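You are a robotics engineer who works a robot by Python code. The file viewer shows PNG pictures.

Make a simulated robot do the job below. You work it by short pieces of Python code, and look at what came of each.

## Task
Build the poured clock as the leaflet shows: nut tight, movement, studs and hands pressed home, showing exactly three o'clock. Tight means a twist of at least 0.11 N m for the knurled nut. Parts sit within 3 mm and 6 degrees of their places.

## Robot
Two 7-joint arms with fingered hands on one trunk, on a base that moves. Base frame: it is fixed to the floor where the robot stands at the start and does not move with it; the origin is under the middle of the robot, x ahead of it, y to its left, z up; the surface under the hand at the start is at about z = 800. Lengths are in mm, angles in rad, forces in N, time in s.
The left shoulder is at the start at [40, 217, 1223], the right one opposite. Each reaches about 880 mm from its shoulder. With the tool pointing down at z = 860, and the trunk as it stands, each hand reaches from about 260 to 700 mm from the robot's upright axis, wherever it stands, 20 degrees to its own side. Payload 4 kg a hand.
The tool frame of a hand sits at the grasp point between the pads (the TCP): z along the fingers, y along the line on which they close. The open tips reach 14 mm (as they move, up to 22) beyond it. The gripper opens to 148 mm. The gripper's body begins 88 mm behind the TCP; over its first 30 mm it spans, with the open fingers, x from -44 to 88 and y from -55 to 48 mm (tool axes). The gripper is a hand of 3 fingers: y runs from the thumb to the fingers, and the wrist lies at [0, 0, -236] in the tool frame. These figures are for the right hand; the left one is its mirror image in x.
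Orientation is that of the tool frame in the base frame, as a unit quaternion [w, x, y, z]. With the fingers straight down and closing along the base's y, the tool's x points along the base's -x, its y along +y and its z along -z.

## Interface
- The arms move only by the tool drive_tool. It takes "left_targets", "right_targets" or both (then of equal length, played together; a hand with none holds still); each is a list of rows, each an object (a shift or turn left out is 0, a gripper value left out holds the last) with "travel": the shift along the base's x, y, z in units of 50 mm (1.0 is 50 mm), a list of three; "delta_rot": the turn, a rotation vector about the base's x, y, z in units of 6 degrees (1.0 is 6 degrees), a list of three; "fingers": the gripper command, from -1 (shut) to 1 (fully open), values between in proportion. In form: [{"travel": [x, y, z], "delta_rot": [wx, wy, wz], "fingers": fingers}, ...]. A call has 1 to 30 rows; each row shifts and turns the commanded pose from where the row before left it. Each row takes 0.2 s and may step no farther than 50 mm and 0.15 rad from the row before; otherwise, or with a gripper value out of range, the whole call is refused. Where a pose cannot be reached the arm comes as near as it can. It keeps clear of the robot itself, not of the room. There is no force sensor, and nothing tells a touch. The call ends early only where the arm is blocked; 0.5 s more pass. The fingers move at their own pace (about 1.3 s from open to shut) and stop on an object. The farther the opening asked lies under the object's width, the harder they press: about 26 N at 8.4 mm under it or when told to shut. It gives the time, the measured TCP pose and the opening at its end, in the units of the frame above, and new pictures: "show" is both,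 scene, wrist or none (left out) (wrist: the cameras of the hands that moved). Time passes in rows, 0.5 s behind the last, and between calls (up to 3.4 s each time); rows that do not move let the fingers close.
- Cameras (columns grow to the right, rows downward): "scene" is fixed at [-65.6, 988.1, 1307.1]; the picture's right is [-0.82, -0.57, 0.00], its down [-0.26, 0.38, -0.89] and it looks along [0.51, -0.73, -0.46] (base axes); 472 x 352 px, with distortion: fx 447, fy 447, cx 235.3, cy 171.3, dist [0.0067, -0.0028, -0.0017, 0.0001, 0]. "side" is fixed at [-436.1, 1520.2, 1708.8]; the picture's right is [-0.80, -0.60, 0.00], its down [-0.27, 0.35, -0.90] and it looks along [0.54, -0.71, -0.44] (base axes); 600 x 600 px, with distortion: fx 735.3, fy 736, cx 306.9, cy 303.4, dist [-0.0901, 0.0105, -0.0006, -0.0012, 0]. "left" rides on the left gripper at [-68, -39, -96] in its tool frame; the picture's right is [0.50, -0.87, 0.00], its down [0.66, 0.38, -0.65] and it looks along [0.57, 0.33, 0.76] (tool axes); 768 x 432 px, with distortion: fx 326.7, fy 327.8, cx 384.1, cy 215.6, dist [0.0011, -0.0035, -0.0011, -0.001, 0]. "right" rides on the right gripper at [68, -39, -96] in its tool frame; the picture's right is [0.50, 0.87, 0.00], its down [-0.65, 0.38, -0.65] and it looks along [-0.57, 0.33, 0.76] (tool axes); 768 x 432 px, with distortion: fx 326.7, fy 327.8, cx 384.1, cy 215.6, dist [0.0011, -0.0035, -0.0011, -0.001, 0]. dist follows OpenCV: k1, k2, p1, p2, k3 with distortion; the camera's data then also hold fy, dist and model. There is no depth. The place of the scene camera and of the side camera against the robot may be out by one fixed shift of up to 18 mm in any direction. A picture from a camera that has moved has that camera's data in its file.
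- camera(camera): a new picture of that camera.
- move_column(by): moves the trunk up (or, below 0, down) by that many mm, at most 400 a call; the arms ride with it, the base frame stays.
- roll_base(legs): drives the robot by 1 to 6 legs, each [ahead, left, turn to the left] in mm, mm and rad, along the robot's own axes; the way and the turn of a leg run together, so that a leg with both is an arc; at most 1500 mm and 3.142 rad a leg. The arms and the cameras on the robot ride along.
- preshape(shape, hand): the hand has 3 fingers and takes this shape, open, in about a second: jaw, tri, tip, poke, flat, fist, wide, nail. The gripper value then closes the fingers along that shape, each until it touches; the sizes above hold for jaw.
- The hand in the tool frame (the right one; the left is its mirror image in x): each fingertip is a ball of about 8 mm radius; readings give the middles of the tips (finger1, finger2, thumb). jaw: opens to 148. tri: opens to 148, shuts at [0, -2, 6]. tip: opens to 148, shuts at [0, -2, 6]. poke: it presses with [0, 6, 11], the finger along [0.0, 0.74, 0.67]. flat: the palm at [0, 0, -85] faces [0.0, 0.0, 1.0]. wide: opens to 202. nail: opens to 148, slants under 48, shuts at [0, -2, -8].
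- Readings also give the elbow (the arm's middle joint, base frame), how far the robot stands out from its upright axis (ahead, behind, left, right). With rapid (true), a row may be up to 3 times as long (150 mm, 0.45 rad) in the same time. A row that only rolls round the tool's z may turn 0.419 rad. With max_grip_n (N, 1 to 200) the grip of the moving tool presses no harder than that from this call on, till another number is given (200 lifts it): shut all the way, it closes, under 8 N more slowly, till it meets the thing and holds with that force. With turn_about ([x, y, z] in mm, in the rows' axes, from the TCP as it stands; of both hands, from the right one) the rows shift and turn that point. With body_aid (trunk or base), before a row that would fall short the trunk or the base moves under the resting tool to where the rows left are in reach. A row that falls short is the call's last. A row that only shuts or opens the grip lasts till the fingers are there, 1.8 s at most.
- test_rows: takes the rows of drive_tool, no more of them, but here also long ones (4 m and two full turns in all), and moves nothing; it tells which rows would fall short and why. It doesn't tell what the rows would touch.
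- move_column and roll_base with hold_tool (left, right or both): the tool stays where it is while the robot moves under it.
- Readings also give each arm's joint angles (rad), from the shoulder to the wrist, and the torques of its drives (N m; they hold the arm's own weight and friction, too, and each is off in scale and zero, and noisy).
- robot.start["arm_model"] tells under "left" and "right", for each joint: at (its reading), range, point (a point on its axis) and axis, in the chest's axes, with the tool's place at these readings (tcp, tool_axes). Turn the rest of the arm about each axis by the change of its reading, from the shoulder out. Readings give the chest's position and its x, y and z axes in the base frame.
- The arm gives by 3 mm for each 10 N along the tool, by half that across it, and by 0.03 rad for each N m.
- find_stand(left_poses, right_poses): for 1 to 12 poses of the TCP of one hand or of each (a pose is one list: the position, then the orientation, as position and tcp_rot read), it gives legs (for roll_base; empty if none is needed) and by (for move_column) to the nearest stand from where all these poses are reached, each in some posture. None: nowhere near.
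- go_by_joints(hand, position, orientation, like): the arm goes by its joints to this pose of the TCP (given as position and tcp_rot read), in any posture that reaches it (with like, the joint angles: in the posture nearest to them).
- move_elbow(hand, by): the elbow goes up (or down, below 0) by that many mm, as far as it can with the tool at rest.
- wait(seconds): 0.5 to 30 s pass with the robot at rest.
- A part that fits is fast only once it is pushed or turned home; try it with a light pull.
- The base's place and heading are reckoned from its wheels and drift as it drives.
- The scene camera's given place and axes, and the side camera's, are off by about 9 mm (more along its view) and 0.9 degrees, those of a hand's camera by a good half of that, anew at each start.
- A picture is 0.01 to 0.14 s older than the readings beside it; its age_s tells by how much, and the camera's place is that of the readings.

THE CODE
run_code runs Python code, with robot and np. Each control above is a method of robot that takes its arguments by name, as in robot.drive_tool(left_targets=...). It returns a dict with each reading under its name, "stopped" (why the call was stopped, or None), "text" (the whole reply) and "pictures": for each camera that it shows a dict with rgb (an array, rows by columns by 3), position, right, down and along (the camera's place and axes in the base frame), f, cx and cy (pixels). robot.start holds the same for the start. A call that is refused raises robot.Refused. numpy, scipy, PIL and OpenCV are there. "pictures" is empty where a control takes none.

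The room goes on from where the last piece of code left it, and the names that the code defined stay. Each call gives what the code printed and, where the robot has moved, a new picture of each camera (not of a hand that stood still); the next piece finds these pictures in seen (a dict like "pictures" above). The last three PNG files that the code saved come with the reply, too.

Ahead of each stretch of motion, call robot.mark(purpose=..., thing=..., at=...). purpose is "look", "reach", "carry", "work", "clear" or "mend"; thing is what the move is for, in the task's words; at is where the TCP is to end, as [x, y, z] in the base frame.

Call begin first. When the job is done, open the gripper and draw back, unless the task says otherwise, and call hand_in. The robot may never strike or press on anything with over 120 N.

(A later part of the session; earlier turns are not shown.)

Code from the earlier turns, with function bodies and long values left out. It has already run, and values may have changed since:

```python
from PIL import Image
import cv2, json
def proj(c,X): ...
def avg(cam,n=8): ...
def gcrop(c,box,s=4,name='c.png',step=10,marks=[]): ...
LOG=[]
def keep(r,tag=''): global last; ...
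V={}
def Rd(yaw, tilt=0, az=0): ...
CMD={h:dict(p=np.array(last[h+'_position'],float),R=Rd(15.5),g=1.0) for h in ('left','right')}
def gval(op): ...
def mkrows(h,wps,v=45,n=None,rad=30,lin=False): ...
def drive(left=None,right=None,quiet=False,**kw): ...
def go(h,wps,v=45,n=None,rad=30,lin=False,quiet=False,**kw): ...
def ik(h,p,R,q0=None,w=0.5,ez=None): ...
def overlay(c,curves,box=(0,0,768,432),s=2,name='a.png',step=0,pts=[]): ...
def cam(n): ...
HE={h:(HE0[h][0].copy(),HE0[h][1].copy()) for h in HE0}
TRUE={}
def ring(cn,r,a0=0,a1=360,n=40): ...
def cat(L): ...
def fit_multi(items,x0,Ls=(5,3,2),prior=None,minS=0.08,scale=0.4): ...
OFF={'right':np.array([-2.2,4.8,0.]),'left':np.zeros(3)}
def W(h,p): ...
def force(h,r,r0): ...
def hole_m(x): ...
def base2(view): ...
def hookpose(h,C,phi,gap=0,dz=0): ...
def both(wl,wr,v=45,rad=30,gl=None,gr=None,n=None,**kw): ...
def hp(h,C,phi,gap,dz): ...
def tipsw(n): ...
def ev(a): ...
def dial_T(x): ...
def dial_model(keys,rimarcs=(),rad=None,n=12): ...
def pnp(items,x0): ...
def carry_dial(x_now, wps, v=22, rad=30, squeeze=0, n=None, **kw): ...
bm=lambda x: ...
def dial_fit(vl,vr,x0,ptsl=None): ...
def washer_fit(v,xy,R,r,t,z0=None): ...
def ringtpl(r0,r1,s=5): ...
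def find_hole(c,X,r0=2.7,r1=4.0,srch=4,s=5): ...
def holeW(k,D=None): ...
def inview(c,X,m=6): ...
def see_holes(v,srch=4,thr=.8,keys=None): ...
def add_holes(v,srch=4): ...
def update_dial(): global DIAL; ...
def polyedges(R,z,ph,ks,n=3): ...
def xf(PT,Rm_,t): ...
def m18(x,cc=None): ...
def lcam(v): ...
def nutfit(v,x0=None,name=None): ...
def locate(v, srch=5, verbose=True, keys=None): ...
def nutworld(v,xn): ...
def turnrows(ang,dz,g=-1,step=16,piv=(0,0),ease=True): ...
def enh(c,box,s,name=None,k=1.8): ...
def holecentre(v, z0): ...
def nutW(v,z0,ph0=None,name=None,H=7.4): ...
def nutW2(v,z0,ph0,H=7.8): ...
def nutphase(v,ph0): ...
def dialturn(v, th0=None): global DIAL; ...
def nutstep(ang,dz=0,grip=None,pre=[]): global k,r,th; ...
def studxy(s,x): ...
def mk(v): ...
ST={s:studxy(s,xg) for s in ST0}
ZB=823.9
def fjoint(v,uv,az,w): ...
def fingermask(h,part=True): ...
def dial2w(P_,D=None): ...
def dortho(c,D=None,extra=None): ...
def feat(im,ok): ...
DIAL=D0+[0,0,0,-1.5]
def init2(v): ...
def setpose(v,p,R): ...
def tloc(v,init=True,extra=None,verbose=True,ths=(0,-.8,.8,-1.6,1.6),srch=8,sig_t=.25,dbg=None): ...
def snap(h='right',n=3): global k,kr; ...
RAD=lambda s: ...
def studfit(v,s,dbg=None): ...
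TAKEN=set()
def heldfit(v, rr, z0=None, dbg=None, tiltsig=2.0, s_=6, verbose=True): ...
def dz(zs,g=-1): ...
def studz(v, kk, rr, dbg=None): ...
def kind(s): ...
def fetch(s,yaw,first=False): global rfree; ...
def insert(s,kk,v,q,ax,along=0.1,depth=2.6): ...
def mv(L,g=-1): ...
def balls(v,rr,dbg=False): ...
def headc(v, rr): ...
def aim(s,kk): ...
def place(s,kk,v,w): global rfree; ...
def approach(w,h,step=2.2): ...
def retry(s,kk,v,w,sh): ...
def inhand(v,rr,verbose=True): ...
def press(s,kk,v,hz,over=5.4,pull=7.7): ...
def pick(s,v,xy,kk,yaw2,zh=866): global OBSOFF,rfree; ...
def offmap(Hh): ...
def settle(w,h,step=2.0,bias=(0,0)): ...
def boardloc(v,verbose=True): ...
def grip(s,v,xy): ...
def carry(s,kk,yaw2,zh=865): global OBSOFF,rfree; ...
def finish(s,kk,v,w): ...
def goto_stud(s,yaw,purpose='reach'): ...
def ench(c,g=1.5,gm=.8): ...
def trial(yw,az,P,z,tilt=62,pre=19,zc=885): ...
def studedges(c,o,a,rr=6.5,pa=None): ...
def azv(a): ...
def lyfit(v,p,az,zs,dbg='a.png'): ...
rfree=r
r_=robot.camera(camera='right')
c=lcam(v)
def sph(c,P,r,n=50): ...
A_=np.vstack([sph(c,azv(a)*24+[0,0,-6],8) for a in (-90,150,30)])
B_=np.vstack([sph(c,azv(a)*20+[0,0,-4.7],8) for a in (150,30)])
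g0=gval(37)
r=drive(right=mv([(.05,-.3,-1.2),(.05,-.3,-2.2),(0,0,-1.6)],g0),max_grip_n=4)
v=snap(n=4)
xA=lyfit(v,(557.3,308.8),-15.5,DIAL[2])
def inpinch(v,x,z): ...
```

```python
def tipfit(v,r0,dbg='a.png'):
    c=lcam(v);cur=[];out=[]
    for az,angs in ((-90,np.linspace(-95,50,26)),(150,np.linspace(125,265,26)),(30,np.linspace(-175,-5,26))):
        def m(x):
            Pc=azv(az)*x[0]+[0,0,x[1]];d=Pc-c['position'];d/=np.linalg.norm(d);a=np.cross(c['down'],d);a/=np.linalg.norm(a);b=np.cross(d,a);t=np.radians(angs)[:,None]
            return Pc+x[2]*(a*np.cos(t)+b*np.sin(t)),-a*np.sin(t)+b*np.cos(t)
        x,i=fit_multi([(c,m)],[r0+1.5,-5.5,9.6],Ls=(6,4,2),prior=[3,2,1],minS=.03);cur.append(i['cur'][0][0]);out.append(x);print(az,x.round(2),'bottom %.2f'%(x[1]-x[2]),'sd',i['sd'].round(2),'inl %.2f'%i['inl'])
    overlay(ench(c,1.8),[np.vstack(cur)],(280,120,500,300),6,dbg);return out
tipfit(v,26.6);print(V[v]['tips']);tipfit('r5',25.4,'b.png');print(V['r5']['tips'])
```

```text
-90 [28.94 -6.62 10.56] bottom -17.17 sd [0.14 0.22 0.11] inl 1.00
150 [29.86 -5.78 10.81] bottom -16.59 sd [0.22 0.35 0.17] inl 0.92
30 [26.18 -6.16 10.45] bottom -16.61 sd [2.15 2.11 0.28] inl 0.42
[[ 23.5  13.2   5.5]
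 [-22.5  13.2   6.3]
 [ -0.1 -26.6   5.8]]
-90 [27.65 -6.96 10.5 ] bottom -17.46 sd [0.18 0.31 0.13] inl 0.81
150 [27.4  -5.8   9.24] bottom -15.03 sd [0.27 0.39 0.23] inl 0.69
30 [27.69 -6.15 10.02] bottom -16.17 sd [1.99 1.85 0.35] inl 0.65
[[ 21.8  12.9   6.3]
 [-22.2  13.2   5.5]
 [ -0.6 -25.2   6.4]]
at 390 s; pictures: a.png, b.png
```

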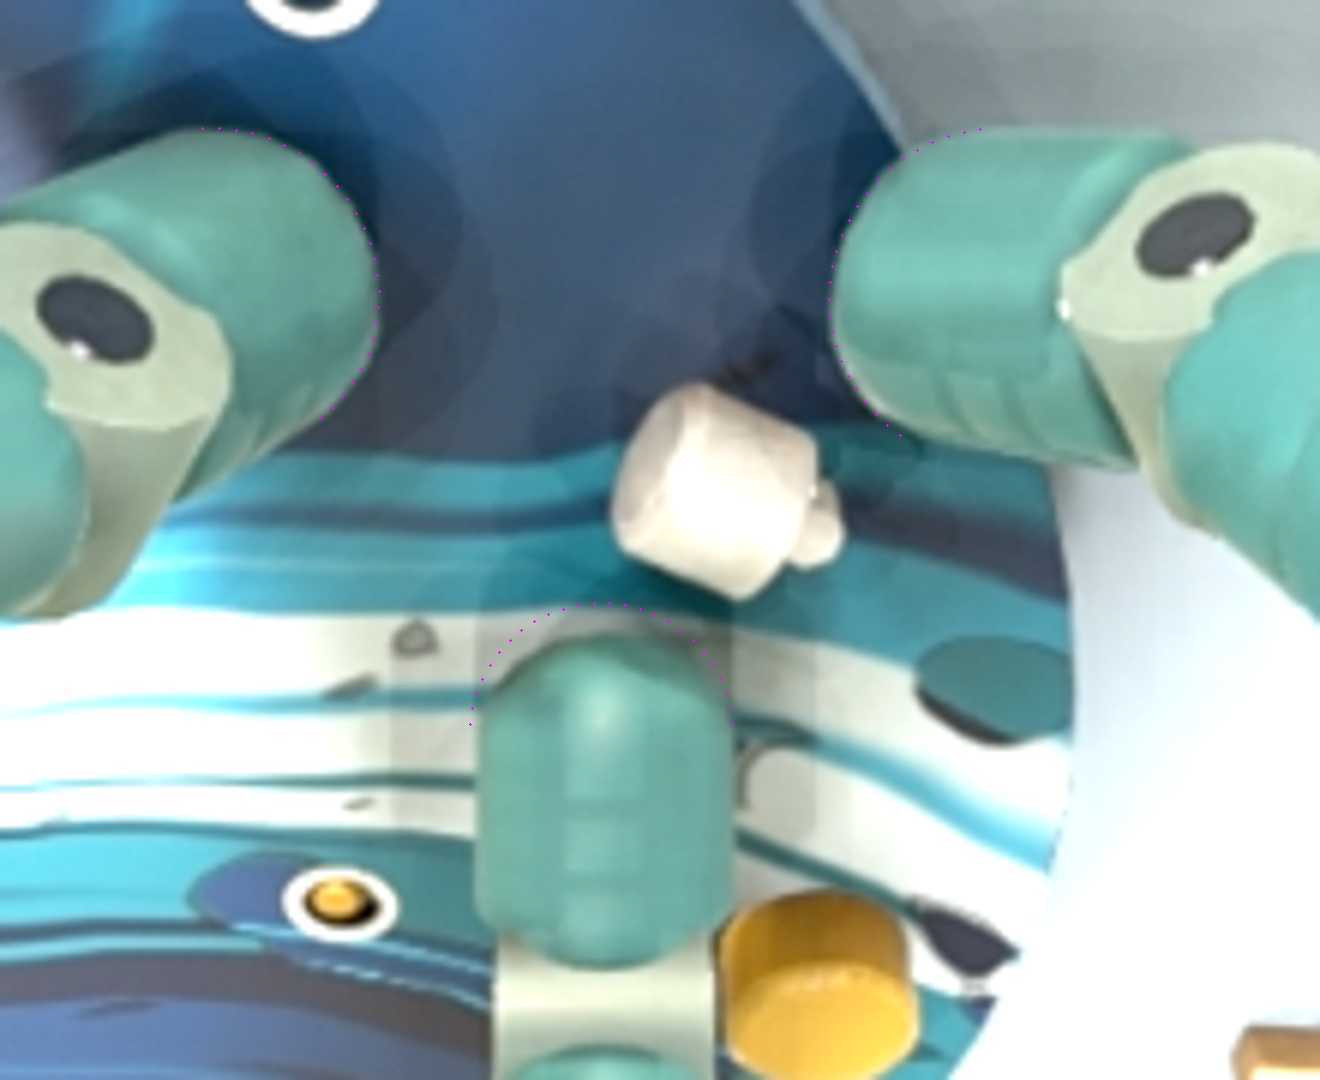

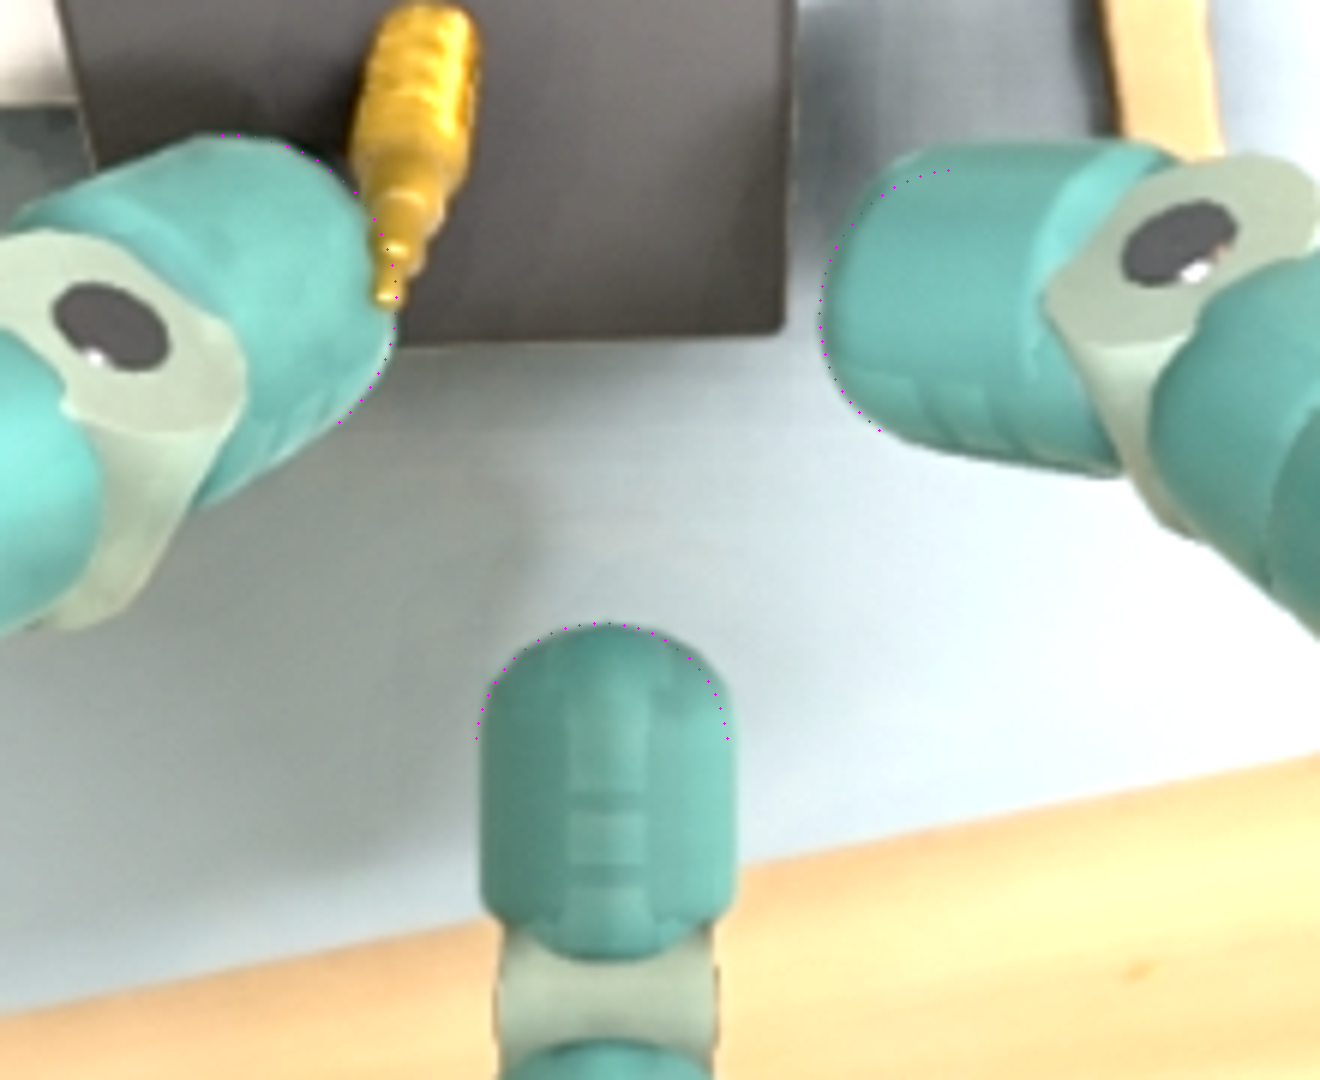

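```python
v=snap(n=4);tloc(v);xA=lyfit(v,xA[:2],-15.5,DIAL[2]);print(inpinch(v,xA,DIAL[2]+6.5))
tloc('r144');print(lyfit('r144',(557.3,308.8),-15.5,DIAL[2],None))
for n_ in ('r142','r144','r145',v):
    c=cam(n_);print(n_,V[n_]['tcp'],c['position'].round(2))
```

```text
r146 blocks 110 ncc 0.97 rms 0.33 tcp [549.75 310.87 863.59] corr [-1.58  1.89  0.02  0.04  0.06  0.41] sd [0.06 0.12 0.16] yaw -105.33 tilt [0.26 0.01]
r146 lying head centre [557.85 310.62 -15.46] inl 0.94 n 50 med 0.46
(array([1.88, 7.84, 8.89]), array([-0.002,  1.   ,  0.004]))
r144 blocks 109 ncc 0.97 rms 0.32 tcp [548.17 311.98 867.23] corr [-2.49  1.39 -0.14  0.03  0.05  0.94] sd [0.06 0.11 0.16] yaw -104.78 tilt [ 0.27 -0.  ]
r144 lying head centre [557.22 308.81 -15.56] inl 0.82 n 49 med 0.45
[557.21518364 308.81310568 -15.55562942]
r142 [549.5 308.  907.5] [ 518.41  391.76 1009.22]
r144 [550.4 310.7 867.7] [526.87 394.41 969.9 ]
r145 [551.  308.6 863. ] [528.07 393.83 966.33]
r146 [551.  308.6 863. ] [529.28 393.48 966.28]
at 395 s; pictures: a.png
```

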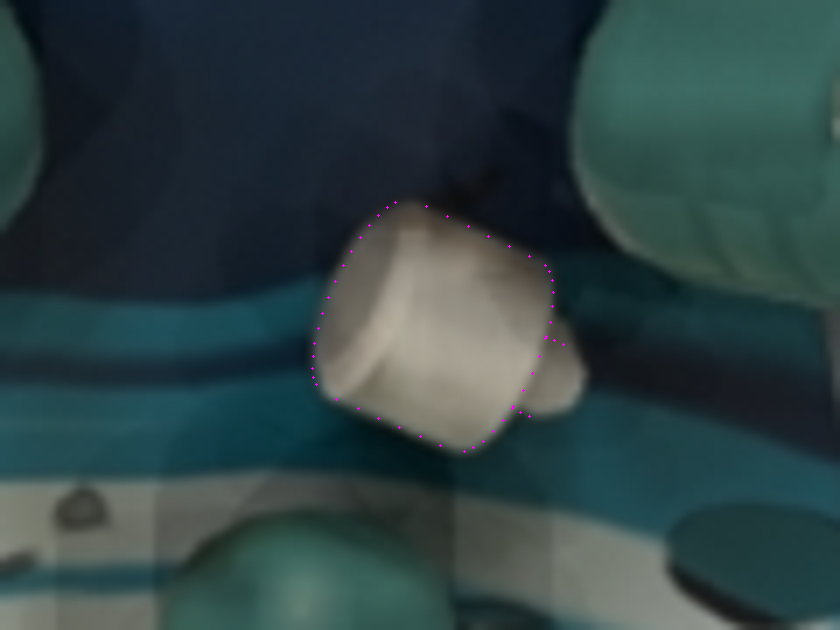

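```python
v=snap(n=2);tloc(v);xA=lyfit(v,xA[:2],-15.5,DIAL[2],None);print(inpinch(v,xA,DIAL[2]+6.5))
a=V['r145']['f32'].mean(2);b=V[v]['f32'].mean(2)
Image.fromarray(np.clip(128+3*(b-a),0,255).astype(np.uint8)).resize((1536,864)).save('a.png')
```

```text
r147 blocks 111 ncc 0.97 rms 0.34 tcp [550.17 310.49 863.57] corr [-1.15  1.5  -0.01  0.04  0.06  0.08] sd [0.06 0.12 0.16] yaw -105.66 tilt [ 0.25 -0.  ]
r147 lying head centre [557.95 311.16 -15.97] inl 0.94 n 50 med 0.49
(array([2.74, 7.27, 8.87]), array([-0.005,  1.   ,  0.004]))
at 400 s; pictures: a.png
```

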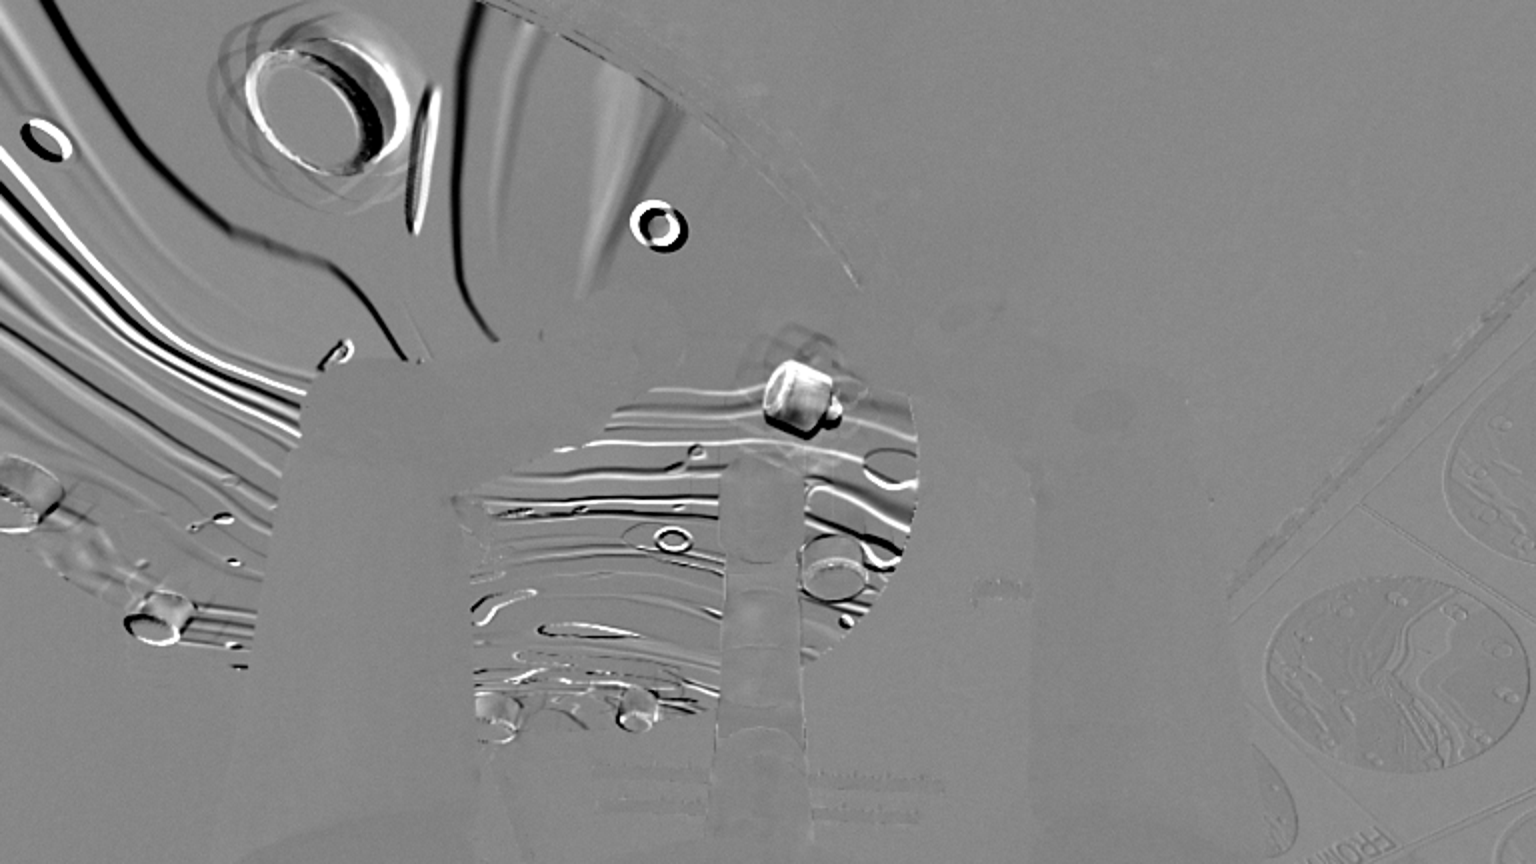

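```python
rows=mv([(-1.2,2.1,.4),(-1.25,2.05,0),(0,0,-1.0),(0,0,-.3),(0,0,0),(0,0,0),(0,0,0)])
for q_,o in zip(rows,(37,33,29,24,19,15,15)): q_['fingers']=gval(o)
r=drive(right=rows,max_grip_n=4);print('F',force('right',r,rfree))
v=snap(n=2);tloc(v);xA=lyfit(v,xA[:2],-15.5,DIAL[2]);print(inpinch(v,xA,DIAL[2]+6.5))
```

```text
right t 406.7 stop None pos [548.8 311.8 862.4] err [-0.2  4.8  0.6] roterr deg [-0.04 -0.32 -0.08] yaw -105.8 open 14.5 
   tips [[12.4, 6.7, 6.1], [-13.3, 7.5, 6.1], [0.2, -15.1, 6.2]] q [1.527, 0.536, -1.929, 1.553, -2.016, 1.414, -1.967] elbow [449.8, 79.6, 1201.1] 
   tau [17.52, -0.61, 6.06, -0.49, 0.11, -0.04, 0.22] chest [-5.0, 340.2, 1227.3]
F [-0.3 -0.3 -1. ]
r148 blocks 96 ncc 0.97 rms 0.33 tcp [548.37 313.98 863.41] corr [-0.91  1.76  0.34  0.23  0.01 -0.34] sd [0.07 0.12 0.16] yaw -106.08 tilt [0.33 0.11]
r148 lying head centre [557.91 311.61 -19.62] inl 0.72 n 50 med 0.47
(array([0.34, 9.78, 8.73]), array([-0.062,  0.998,  0.005]))
at 408 s; pictures: scene, right, side, a.png
```

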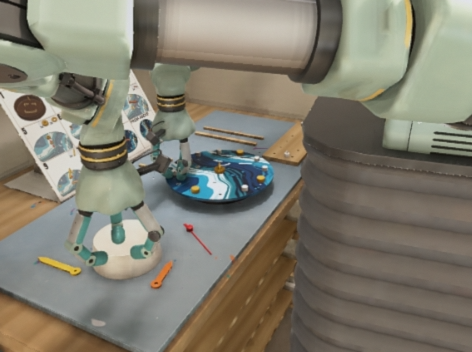

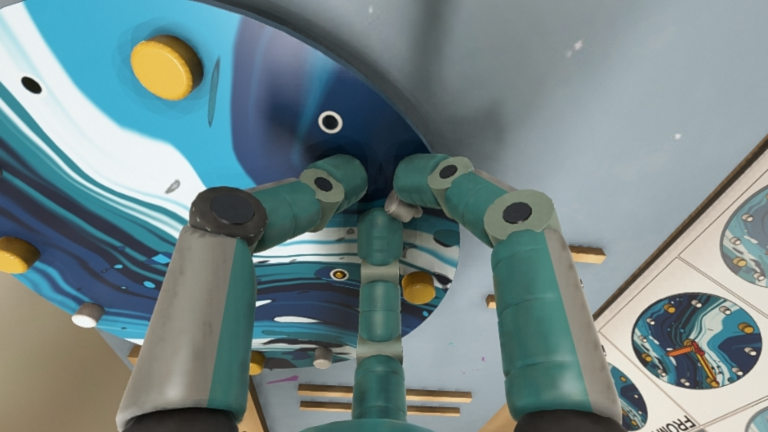

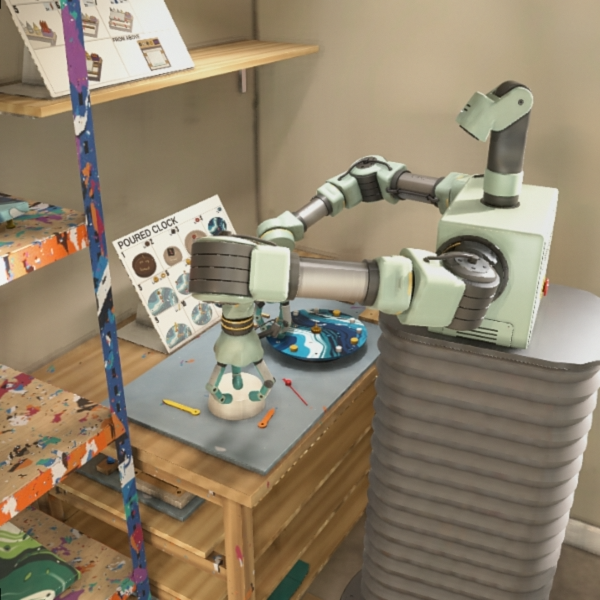

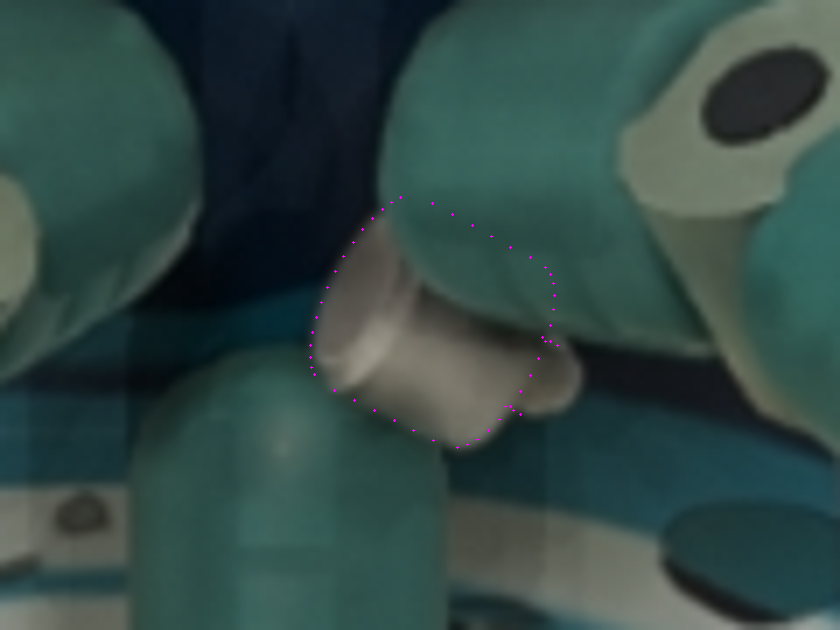

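```python
def tcam(v):
    h=V[v]['hand'];t,M=HE[h];c=dict(V[v]);c.update(position=t,right=M[0],down=M[1],along=M[2]);return c
def axis_(x,flip=False):
    a=np.array([np.sin(np.radians(x[3])),np.cos(np.radians(x[3]))*np.cos(np.radians(x[4])),np.cos(np.radians(x[3]))*np.sin(np.radians(x[4]))]);return a
def pinchfit(v,x0,dbg='a.png',prior=(.3,2,2,3,8)):
    # x: head centre in tool axes, swing and pitch of the pin (deg; pitch 0 = +y, 90 = +z)
    c=tcam(v);x0=np.array(x0,float);a0=axis_(x0);pa=(c['position']-x0[:3]-5*a0)@a0
    def m0(x):
        a=axis_(x);o=x[:3]+5*a;P_,T_=studedges(c,o,a,pa=pa);return P_,T_
    P0=m0(x0)[0];d=P0-c['position'];d/=np.linalg.norm(d,axis=1,keepdims=True);ok=np.ones(len(P0),bool)
    for u in np.linspace(0,1,5):
        f=np.array([13.5+11*u,7.5+6.5*u,6-18*u])-c['position'];ok&=np.linalg.norm(np.cross(d,f),axis=1)>9.8
    best=None
    for dd in ((0,0),(0,1.5),(1.5,0),(-1.5,0)):
        x,i=fit_multi([(c,lambda x:tuple(q[ok] for q in m0(x)))],x0+[0,dd[0],dd[1],0,0],Ls=(3,2,1.5),prior=list(prior),minS=.03)
        if best is None or i['inl']*i['n']>best[1]['inl']*best[1]['n']+1: best=(x,i)
    x,i=best;print(v,'in pinch',x.round(2),'inl %.2f n %d med %.2f'%(i['inl'],i['n'],i['med']),'sd',i['sd'].round(2))
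    a=axis_(x);pin=np.array([x[:3]+a*s_ for s_ in (10,11,12)])
    if dbg: overlay(ench(c),[i['cur'][0][0],proj(c,pin)],(345,160,465,260),7,dbg)
    return x,i
xP,i=pinchfit('r148',[0,9.8,8.7,0,0])
AZ=120;TL=67
def pinpose(hole,x,hgt,az=None,tl=None,yaw=None,tip=11.5):
    az=AZ if az is None else az;R=Rd(az+90 if yaw is None else yaw,TL if tl is None else tl,az);a=R@axis_(x);t=R@x[:3]+tip*a
    return np.array([hole[0],hole[1],ZB+hgt])-t,R
def carrypath(x):
    p,R=pinpose(ST['F1'],x,11)
    return [(W('right',[548,305,881]),None),(W('right',[535,170,881]),Rd(226)),(W('right',[470,70,878]),Rd(210,22,AZ)),(W('right',p+[0,0,12]),Rd(210,TL-8,AZ)),(W('right',p),R)]
OFF['right']=np.array([-1.5,4.5,.5])
wps=carrypath(xP);rows,poses=mkrows('right',wps,36,None,25);print(len(rows));print(robot.test_rows(right_targets=rows)['text'][:300])
q=np.array(last['right_joint angles'])
for p,R,g in poses[1::2]:
    q,e,el=ik('right',p,R,q);w_=p-236*R[:,2];print(p.round(),q.round(2),'%.1f'%e,el.round(),'wall e %.0f w %.0f'%(el[1]+313-.133*(el[0]-400),w_[1]+313-.133*(w_[0]-400)))
```

```text
r148 in pinch [ 0.04 10.17  9.12 -5.84  4.75] inl 0.85 n 27 med 0.16 sd [0.3  0.22 0.43 1.52 1.32]
19
every row is in reach
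right fingertips at the last pose, as now bent (base frame): [[464.0, 46.0, 848.0], [442.0, 33.0, 849.0], [449.0, 47.0, 869.0]]
[548. 283. 880.] [ 1.56  0.61 -1.93  1.6  -2.    1.44 -1.95] 0.0 [ 441.   44. 1214.] wall e 351 w 576
[542. 226. 880.] [ 1.56  0.76 -1.93  1.69 -2.04  1.44 -1.8 ] 0.0 [ 423.   -7. 1214.] wall e 303 w 520
[535. 170. 880.] [ 1.56  0.9  -1.93  1.76 -2.06  1.45 -1.66] 0.0 [ 399.  -54. 1214.] wall e 259 w 465
[510. 124. 879.] [ 1.52  1.08 -1.88  1.76 -1.9   1.39 -1.74] 0.0 [ 359. -106. 1207.] wall e 213 w 389
[481.  80. 878.] [ 1.47  1.24 -1.85  1.73 -1.71  1.36 -1.87] 0.0 [ 316. -146. 1202.] wall e 178 w 312
[468.  58. 876.] [ 1.39  1.29 -1.83  1.59 -1.46  1.4  -2.14] 0.0 [ 299. -158. 1195.] wall e 168 w 252
[463.  47. 874.] [ 1.3   1.27 -1.81  1.37 -1.25  1.54 -2.46] 0.0 [ 304. -153. 1181.] wall e 173 w 205
[457.  36. 871.] [ 1.19  1.2  -1.8   1.12 -1.13  1.78 -2.79] 0.0 [ 317. -139. 1160.] wall e 185 w 164
[455.  32. 862.] [ 0.72  1.08 -1.07  0.88 -1.57  2.24 -3.  ] 6.3 [ 307. -120. 1088.] wall e 206 w 139
at 412 s; pictures: scene, side, a.png
```

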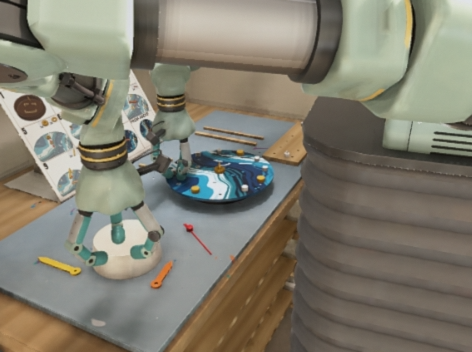

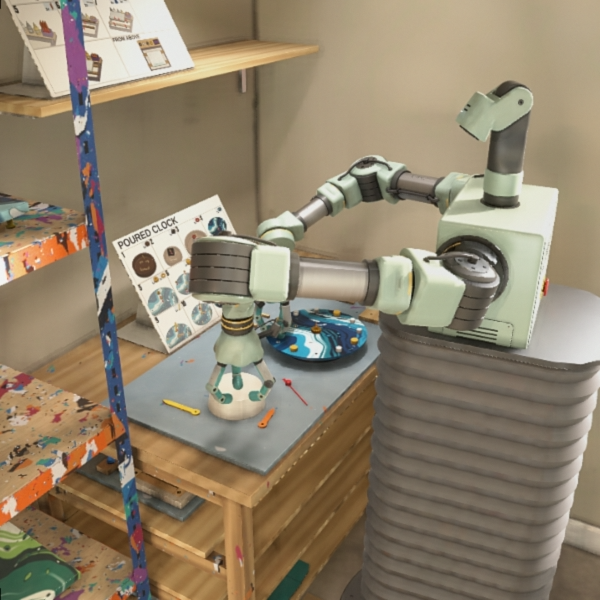

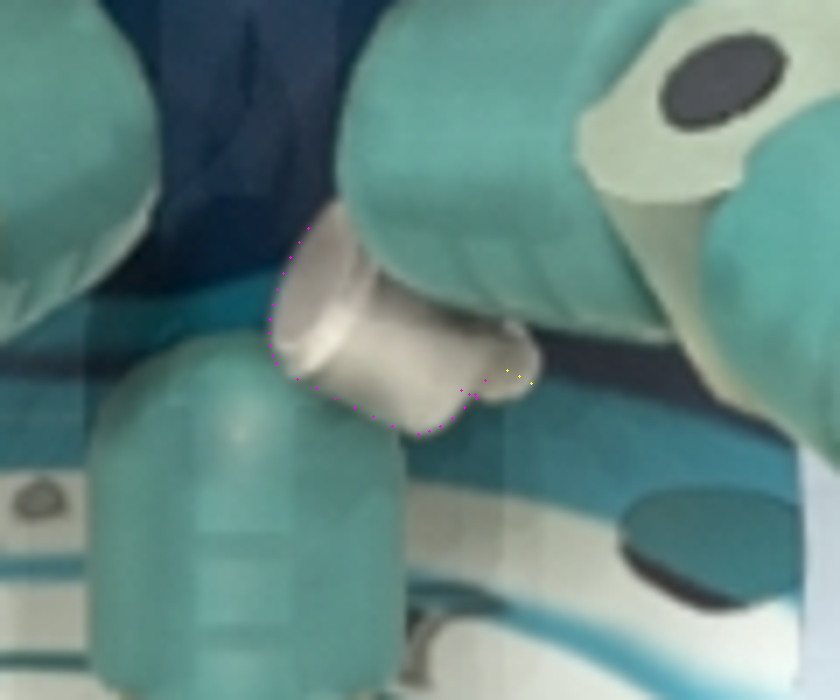

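```python
def scan(hole,az,tl,x=xP):
    p,R=pinpose(ST[hole],x,-5,az,tl)
    wps=[(W('right',[548,305,881]),None),(W('right',[535,170,881]),Rd(226)),(W('right',[470,70,878]),Rd(az+90,22,az)),(W('right',p+[0,0,28]),Rd(az+90,tl-8,az)),(W('right',p),R)]
    rows,poses=mkrows('right',wps,36,None,25);t=robot.test_rows(right_targets=rows)['text'][:70].replace('\n',' ')
    q=np.array(last['right_joint angles'])
    for p,R,g in poses: q,e,el=ik('right',p,R,q)
    w_=p-236*R[:,2];print(hole,az,tl,t[:24],q.round(2),'%.1f'%e,el.round(),'wall e %.0f w %.0f'%(el[1]+313-.133*(el[0]-400),w_[1]+313-.133*(w_[0]-400)))
for hole,az,tl in (('F1',120,67),('F1',120,62),('F1',112,65),('F1',105,65),('F1',97,65),('F2',97,65),('F2',80,65),('F2',65,65),('F2',45,65),('F2',30,65),('N2',97,65),('N2',110,65),('N1',97,65)): scan(hole,az,tl)
```

```text
F1 120 67 right hand would fall sh [ 0.67  1.05 -1.02  0.85 -1.57  2.23 -3.  ] 18.5 [ 303. -115. 1075.] wall e 211 w 135
F1 120 62 every row is in reach ri [ 0.72  1.06 -1.09  0.85 -1.57  2.18 -3.  ] 2.8 [ 309. -114. 1082.] wall e 211 w 145
F1 112 65 every row is in reach ri [ 0.91  1.11 -1.62  0.85 -1.03  1.97 -3.  ] 0.0 [ 314. -123. 1109.] wall e 202 w 129
F1 105 65 every row is in reach ri [ 0.95  1.18 -1.76  0.97 -0.79  1.77 -2.91] 0.0 [ 302. -140. 1125.] wall e 186 w 124
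F1 97 65 every row is in reach ri [ 0.92  1.26 -1.75  1.1  -0.61  1.57 -2.81] 0.0 [ 281. -158. 1137.] wall e 171 w 122
F2 97 65 every row is in reach ri [ 0.9   1.22 -1.78  0.86 -0.69  1.82 -2.97] 0.0 [ 289. -149. 1125.] wall e 179 w 77
F2 80 65 every row is in reach ri [ 0.91  1.38 -1.88  1.18 -0.26  1.38 -2.83] 0.0 [ 251. -181. 1158.] wall e 152 w 87
F2 65 65 every row is in reach ri [ 1.13  1.47 -2.21  1.42  0.17  1.08 -2.9 ] 0.0 [ 229. -196. 1183.] wall e 140 w 110
F2 45 65 every row is in reach ri [ 1.53  1.63 -2.57  1.72  0.64  0.68 -3.  ] 17.7 [ 180. -214. 1200.] wall e 128 w 161
Traceback (most recent call last):
  File "code187", line 8, in <module>
    for hole,az,tl in (('F1',120,67),('F1',120,62),('F1',112,65),('F1',105,65),('F1',97,65),('F2',97,65),('F2',80,65),('F2',65,65),('F2',45,65),('F2',30,65),('N2',97,65),('N2',110,65),('N1',97,65)): scan(hole,az,tl)
                                                                                                                                                                                                       ~~~~^^^^^^^^^^^^
  File "code187", line 4, in scan
    rows,poses=mkrows('right',wps,36,None,25);t=robot.test_rows(right_targets=rows)['text'][:70].replace('\n',' ')
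                                                ~~~~~~~~~~~~~~~^^^^^^^^^^^^^^^^^^^^
Refused: the rows must be a list of 1 to 30 entries
at 422 s; pictures: scene, side
```

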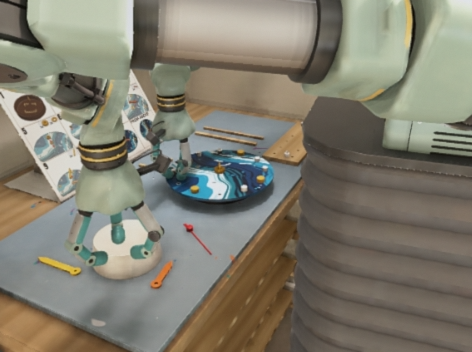

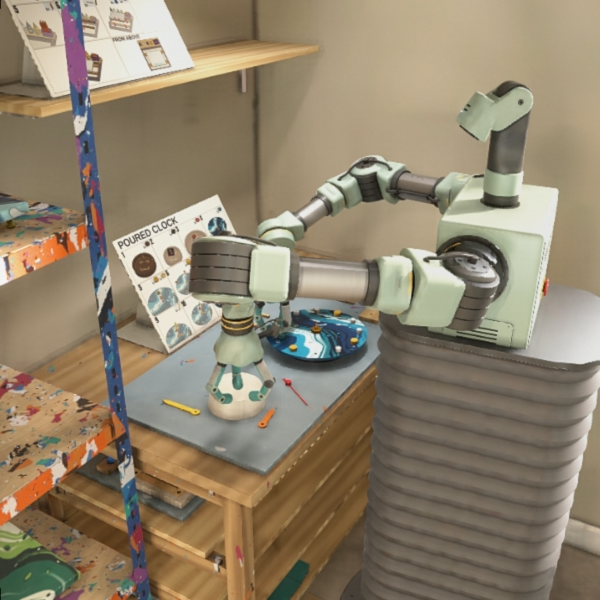

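```python
AZ=70;TL=66
def jawmask(v):
    c=tcam(v);m=np.zeros((432,768),np.uint8);tp=V[v]['tips']
    for t in tp:
        r0=np.hypot(*t[:2]);e=np.r_[t[:2]/r0,0];J=[e*r0+[0,0,6],e*(r0+13)+[0,0,-12],e*(r0+29)+[0,0,-42],e*32+[0,0,-90]]
        for a,b,ra in zip(J[:-1],J[1:],(12,13,15)):
            for u in np.linspace(0,1,8):
                P_=a+(b-a)*u
                if (P_-c['position'])@c['along']>35: cv2.fillConvexPoly(m,cv2.convexHull(sph(c,P_,ra,16).round().astype(np.int32)),1)
    m[400:,280:480]=1;cv2.circle(m,(400,208),26,1,-1);return m
def boardloc2(v,skip=(),dbg='b.png',sz=2.5,srch=6):
    c=cam(v);fm=jawmask(v);PT=[];names=[]
    for s_,p in ST.items():
        if s_ in skip or s_ not in TAKEN or not inview(c,np.array([*p,ZB]),8): continue
        a,b=ring((*p,ZB),3.0,0,360,16);uv=proj(c,a).round().astype(int)
        ok=(uv[:,0]>=0)&(uv[:,0]<768)&(uv[:,1]>=0)&(uv[:,1]<432);ok[ok]=fm[uv[ok,1],uv[ok,0]]==0
        if ok.sum()>7: PT.append((a[ok],b[ok]));names.append(s_)
    if not names: print('no holes');return None
    a,b=cat(PT);g=cv2.GaussianBlur(c['f32'].mean(2).astype(np.float32),(0,0),1.5);cs=np.array([[*ST[s_],ZB] for s_ in names]);best=None
    for dx in np.arange(-srch,srch+.1,1):
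        for dy in np.arange(-srch,srch+.1,1):
            uv=proj(c,cs+[dx,dy,0]).round().astype(int).clip(0,[767,431]);sc_=g[uv[:,1],uv[:,0]].sum()+.3*np.hypot(dx,dy)
            if best is None or sc_<best[0]: best=(sc_,dx,dy)
    x,i=fit_multi([(c,lambda x:(a+x,b))],[best[1],best[2],0],Ls=(4,3,2,1.5),prior=[4,4,sz],minS=.04)
    p,R=TRUE[v];setpose(v,p-x,R);print(v,names,'shift',(-x).round(2),'sd',i['sd'].round(2),'inl %.2f'%i['inl'],'tcp',TRUE[v][0].round(2),'OFF',(TRUE[v][0]-CMD['right']['p']).round(1))
    if dbg: overlay(ench(cam(v),1.2),[i['cur'][0][0]],(0,0,768,432),2,dbg)
    return names
def tiperr(v,x,hole,tip=11.5):
    p,R=TRUE[v];a=R@axis_(x);w=p+R@x[:3]+tip*a-[*ST[hole],ZB];print('tip-hole',w.round(2),'pin',a.round(2),'lean %.0f'%np.degrees(np.arccos(-a[2])));return w,a
gP=gval(15);p,R=pinpose(ST['F2'],xP,9)
robot.mark(purpose='mend',thing='white stud: stand it in a hole of its board',at=[*map(float,p)])
r=drive(right=dz([2,4,6],gP));v=snap(n=1);x1,i=pinchfit(v,xP)
if i['inl']>.6 and abs(x1[2]-xP[2])<1.3 and abs(x1[1]-xP[1])<1.5:
    wps=[(W('right',[546,285,881]),None),(W('right',[533,165,881]),Rd(210)),(W('right',[475,45,876]),Rd(170,20,AZ)),(W('right',p+[0,0,12]),Rd(160,TL-8,AZ)),(W('right',p),R)]
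    r=go('right',wps,v=36,rad=25);v=snap(n=1);x2,i=pinchfit(v,x1);boardloc2(v);tiperr(v,x2,'F2')
```

```text
right t 422.7 stop None pos [548.7 312.4 874.1] err [-0.3  5.4  0.3] roterr deg [-0.04 -0.32 -0.08] yaw -105.8 open 14.2 
   tips [[12.9, 7.7, 5.8], [-13.3, 7.5, 6.1], [-0.6, -16.0, 6.2]] q [1.55, 0.543, -1.927, 1.573, -2.009, 1.431, -1.967] elbow [449.7, 76.6, 1209.9] 
   tau [18.82, -1.12, 6.66, -0.25, 0.17, 0.03, 0.24] chest [-4.8, 340.1, 1227.2]
r149 in pinch [ 0.11 11.9  12.71 -8.25 10.22] inl 0.71 n 24 med 0.52 sd [0.33 0.27 0.5  3.15 3.26]
at 423 s; pictures: scene, right, side, a.png
```

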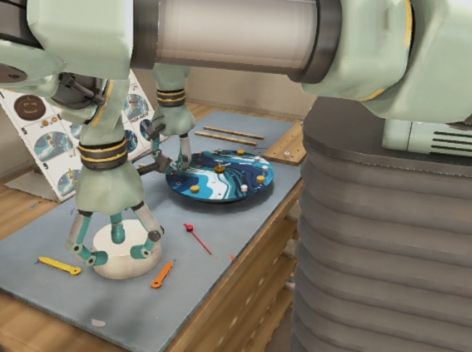

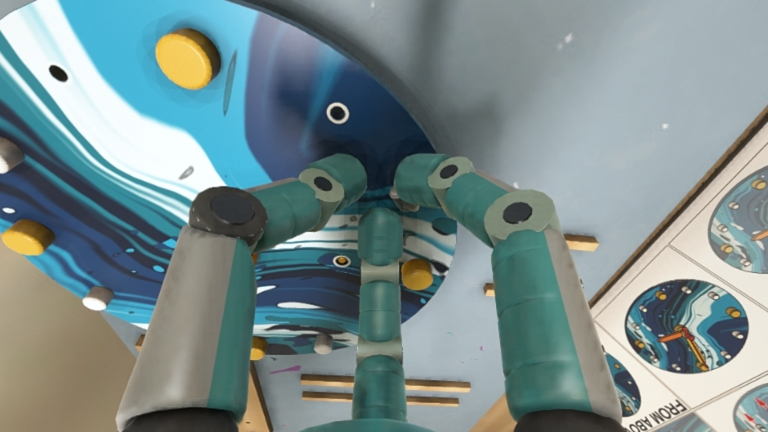

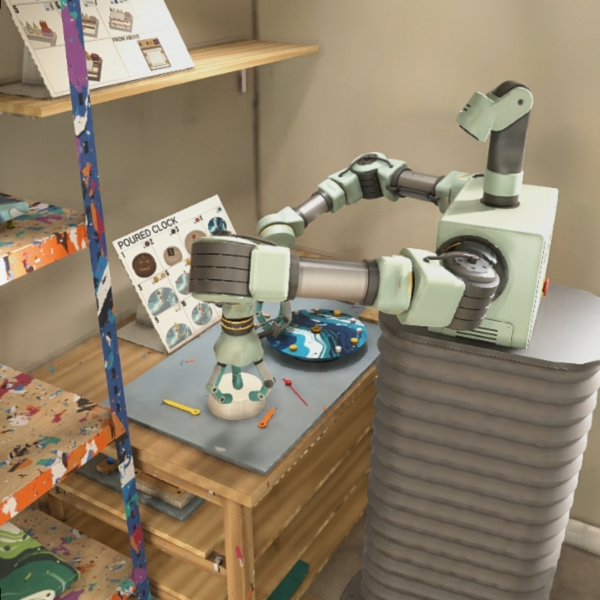

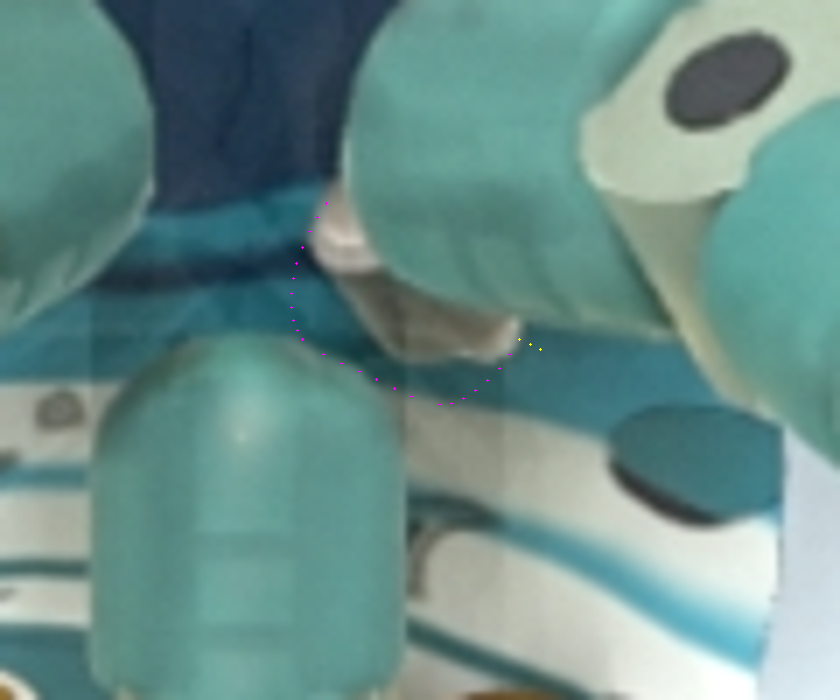

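```python
v=snap(n=4);tloc(v);print(TRUE[v][0])
c=cam(v);gcrop(ench(c),(365,165,445,235),12,'a.png',10)
for i,(t,r) in enumerate(LOG[16:150]):
    for h in ('right','left'):
        tp=np.array(r[h+'_fingertips']);pv=LOG[15+i][1]
        if abs(pv[h+'_opening']-r[h+'_opening'])>3 and r[h+'_opening']<45: print(16+i,h,r['t'],r[h+'_opening'],np.hypot(tp[:,0],tp[:,1]).round(1),tp[:,2],r[h+'_position'])
```

```text
r150 blocks 103 ncc 0.97 rms 0.33 tcp [547.09 314.91 874.11] corr [-1.54  2.62  0.07  0.09  0.04  0.51] sd [0.07 0.12 0.18] yaw -105.23 tilt [ 0.25 -0.  ]
[547.09074175 314.90580712 874.11222011]
18 right 44.3 37.9 [26.  27.4 27. ] [-8.3 -7.4 -8.2] [624.7, -112.6, 828.0]
21 right 47.6 19.1 [17.1 18.3 18. ] [-7.5 -7.8 -7.8] [624.0, -111.3, 813.0]
26 right 58.1 34.0 [25.6 25.6 25. ] [-7.9 -8.2 -9.2] [480.9, 240.9, 841.4]
39 right 84.7 32.9 [23.5 24.1 23.9] [-8.4 -7.9 -8. ] [453.7, 69.0, 923.5]
39 left 84.7 34.7 [24.5 25.5 24.8] [-7.3 -8.5 -7.6] [305.7, 567.8, 845.5]
41 left 87.4 15.5 [14.4 16.7 16.9] [-7.9 -8.1 -7.9] [305.7, 565.4, 811.6]
46 left 96.7 36.8 [26.4 25.7 25.7] [-8.  -9.  -8.2] [479.5, 243.7, 847.3]
50 left 106.0 23.6 [17.9 17.2 20.2] [-9.2 -9.8 -9.5] [455.5, 636.4, 812.1]
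58 left 123.9 37.4 [27.4 26.7 27.4] [-8.  -7.5 -9.6] [482.8, 241.2, 850.2]
59 left 128.1 21.4 [17.6 18.5 18.1] [-9.5 -9.6 -8.9] [482.3, 241.4, 849.3]
61 left 135.2 37.1 [27.6 26.  27.3] [-8.7 -7.8 -8.8] [482.3, 241.8, 849.2]
62 left 140.3 21.4 [17.5 17.2 17.7] [-9.1 -9.2 -9.2] [481.3, 242.1, 848.6]
63 left 145.2 36.7 [26.5 26.7 27.4] [-7.4 -8.5 -8.3] [481.7, 242.3, 850.5]
64 left 150.4 20.9 [17.8 17.3 19.2] [-8.  -7.4 -8.5] [481.5, 240.7, 849.1]
65 left 155.3 36.6 [26.1 26.8 28.1] [-7.9 -8.  -7.7] [481.7, 242.5, 850.1]
66 left 157.7 20.9 [17.4 16.6 18.9] [-8.5 -8.4 -8.8] [480.5, 241.5, 850.4]
75 left 167.5 36.5 [26.8 26.9 27.1] [-8.1 -8.3 -8. ] [481.2, 242.2, 849.0]
80 right 179.2 15.4 [14.  15.3 15.5] [-10.2  -8.9  -9.8] [458.6, -9.3, 826.4]
87 right 188.8 29.2 [22.6 22.6 23.8] [-8.  -8.  -7.3] [492.1, 136.9, 853.0]
89 right 194.4 14.6 [15.5 13.6 15.3] [-9.2 -7.2 -9.7] [414.4, -58.6, 826.5]
98 right 206.4 28.2 [21.7 23.1 22.3] [-8.1 -8.6 -8.6] [375.6, 232.6, 853.5]
101 right 212.0 14.6 [13.8 13.6 15.3] [-9.5 -9.1 -8.1] [474.7, -143.0, 826.0]
109 right 223.1 29.6 [23.  23.  23.1] [-7.4 -8.3 -9. ] [583.8, 252.5, 851.8]
112 right 229.5 15.3 [14.7 15.2 14.8] [-9.1 -9.  -8.6] [425.0, -149.2, 825.6]
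121 right 242.1 27.5 [21.7 21.9 22.4] [-7.9 -7.9 -8.8] [469.8, 344.9, 853.3]
124 right 247.6 10.3 [11.8 11.5 12.8] [-8.9 -9.4 -9.4] [452.7, 36.0, 826.2]
132 right 258.7 24.3 [20.  20.9 19.8] [-8.4 -7.9 -7.9] [575.6, 198.0, 854.7]
135 right 264.5 10.5 [12.9 12.5 12.4] [-8.8 -8.7 -9.3] [462.8, -53.2, 826.3]
142 right 274.7 25.0 [21.  21.3 20.4] [-8.1 -8.2 -8.7] [541.6, 154.8, 853.9]
145 right 280.3 10.3 [12.2 12.6 13.5] [-8.1 -9.2 -8.9] [403.4, 28.9, 825.2]
at 423 s; pictures: a.png
```

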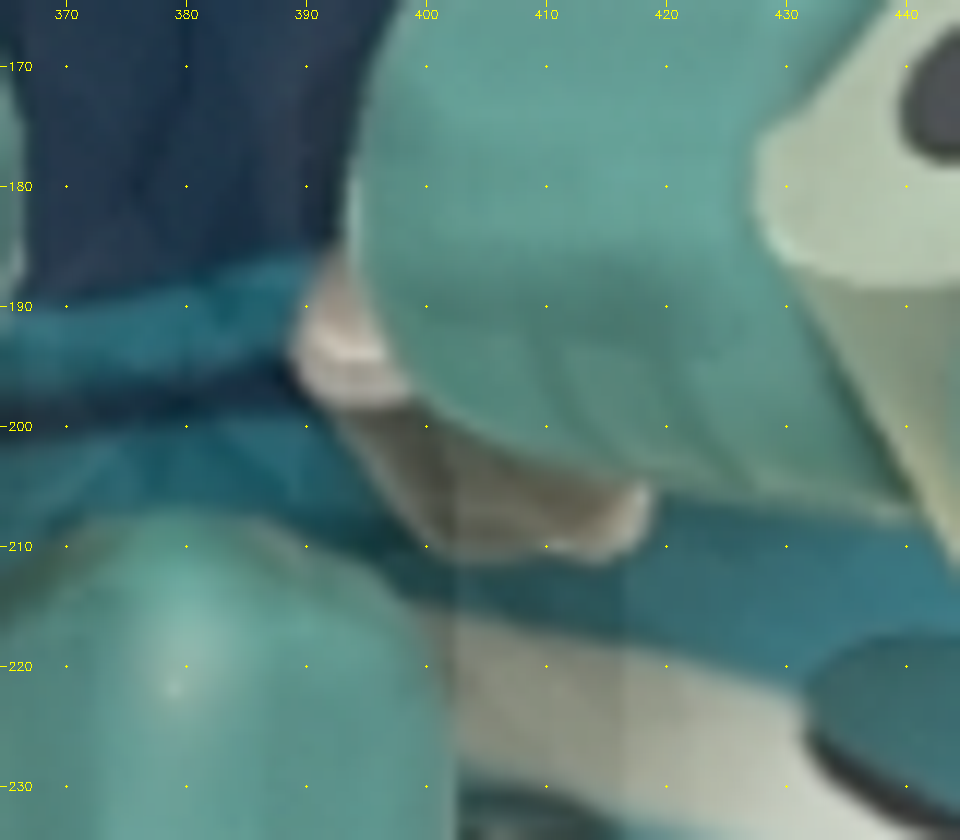

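```python
a=azv(-18);E=studedges(c,np.array([557.9,311.6,DIAL[2]+6.5])+5*a,a)[0]
overlay(ench(c),[proj(c,E),proj(c,ring(holeW(11),4.3)[0])],(365,165,445,235),12,'a.png')
sc=avg('scene',6);u=proj(sc,np.array([558,311,855.]))[0].astype(int);print(u)
gcrop(sc,(u[0]-30,u[1]-25,u[0]+30,u[1]+25),14,'b.png',0)
lv=snap('left',4);print(proj(cam(lv),np.array([558,311,855.])));Image.fromarray(V[lv]['rgb']).resize((1536,864),Image.LANCZOS).save('c.png')
```

```text
[178 165]
[[-29553152.38369001 -30253285.05415393]]
at 423 s; pictures: a.png, b.png, c.png
```

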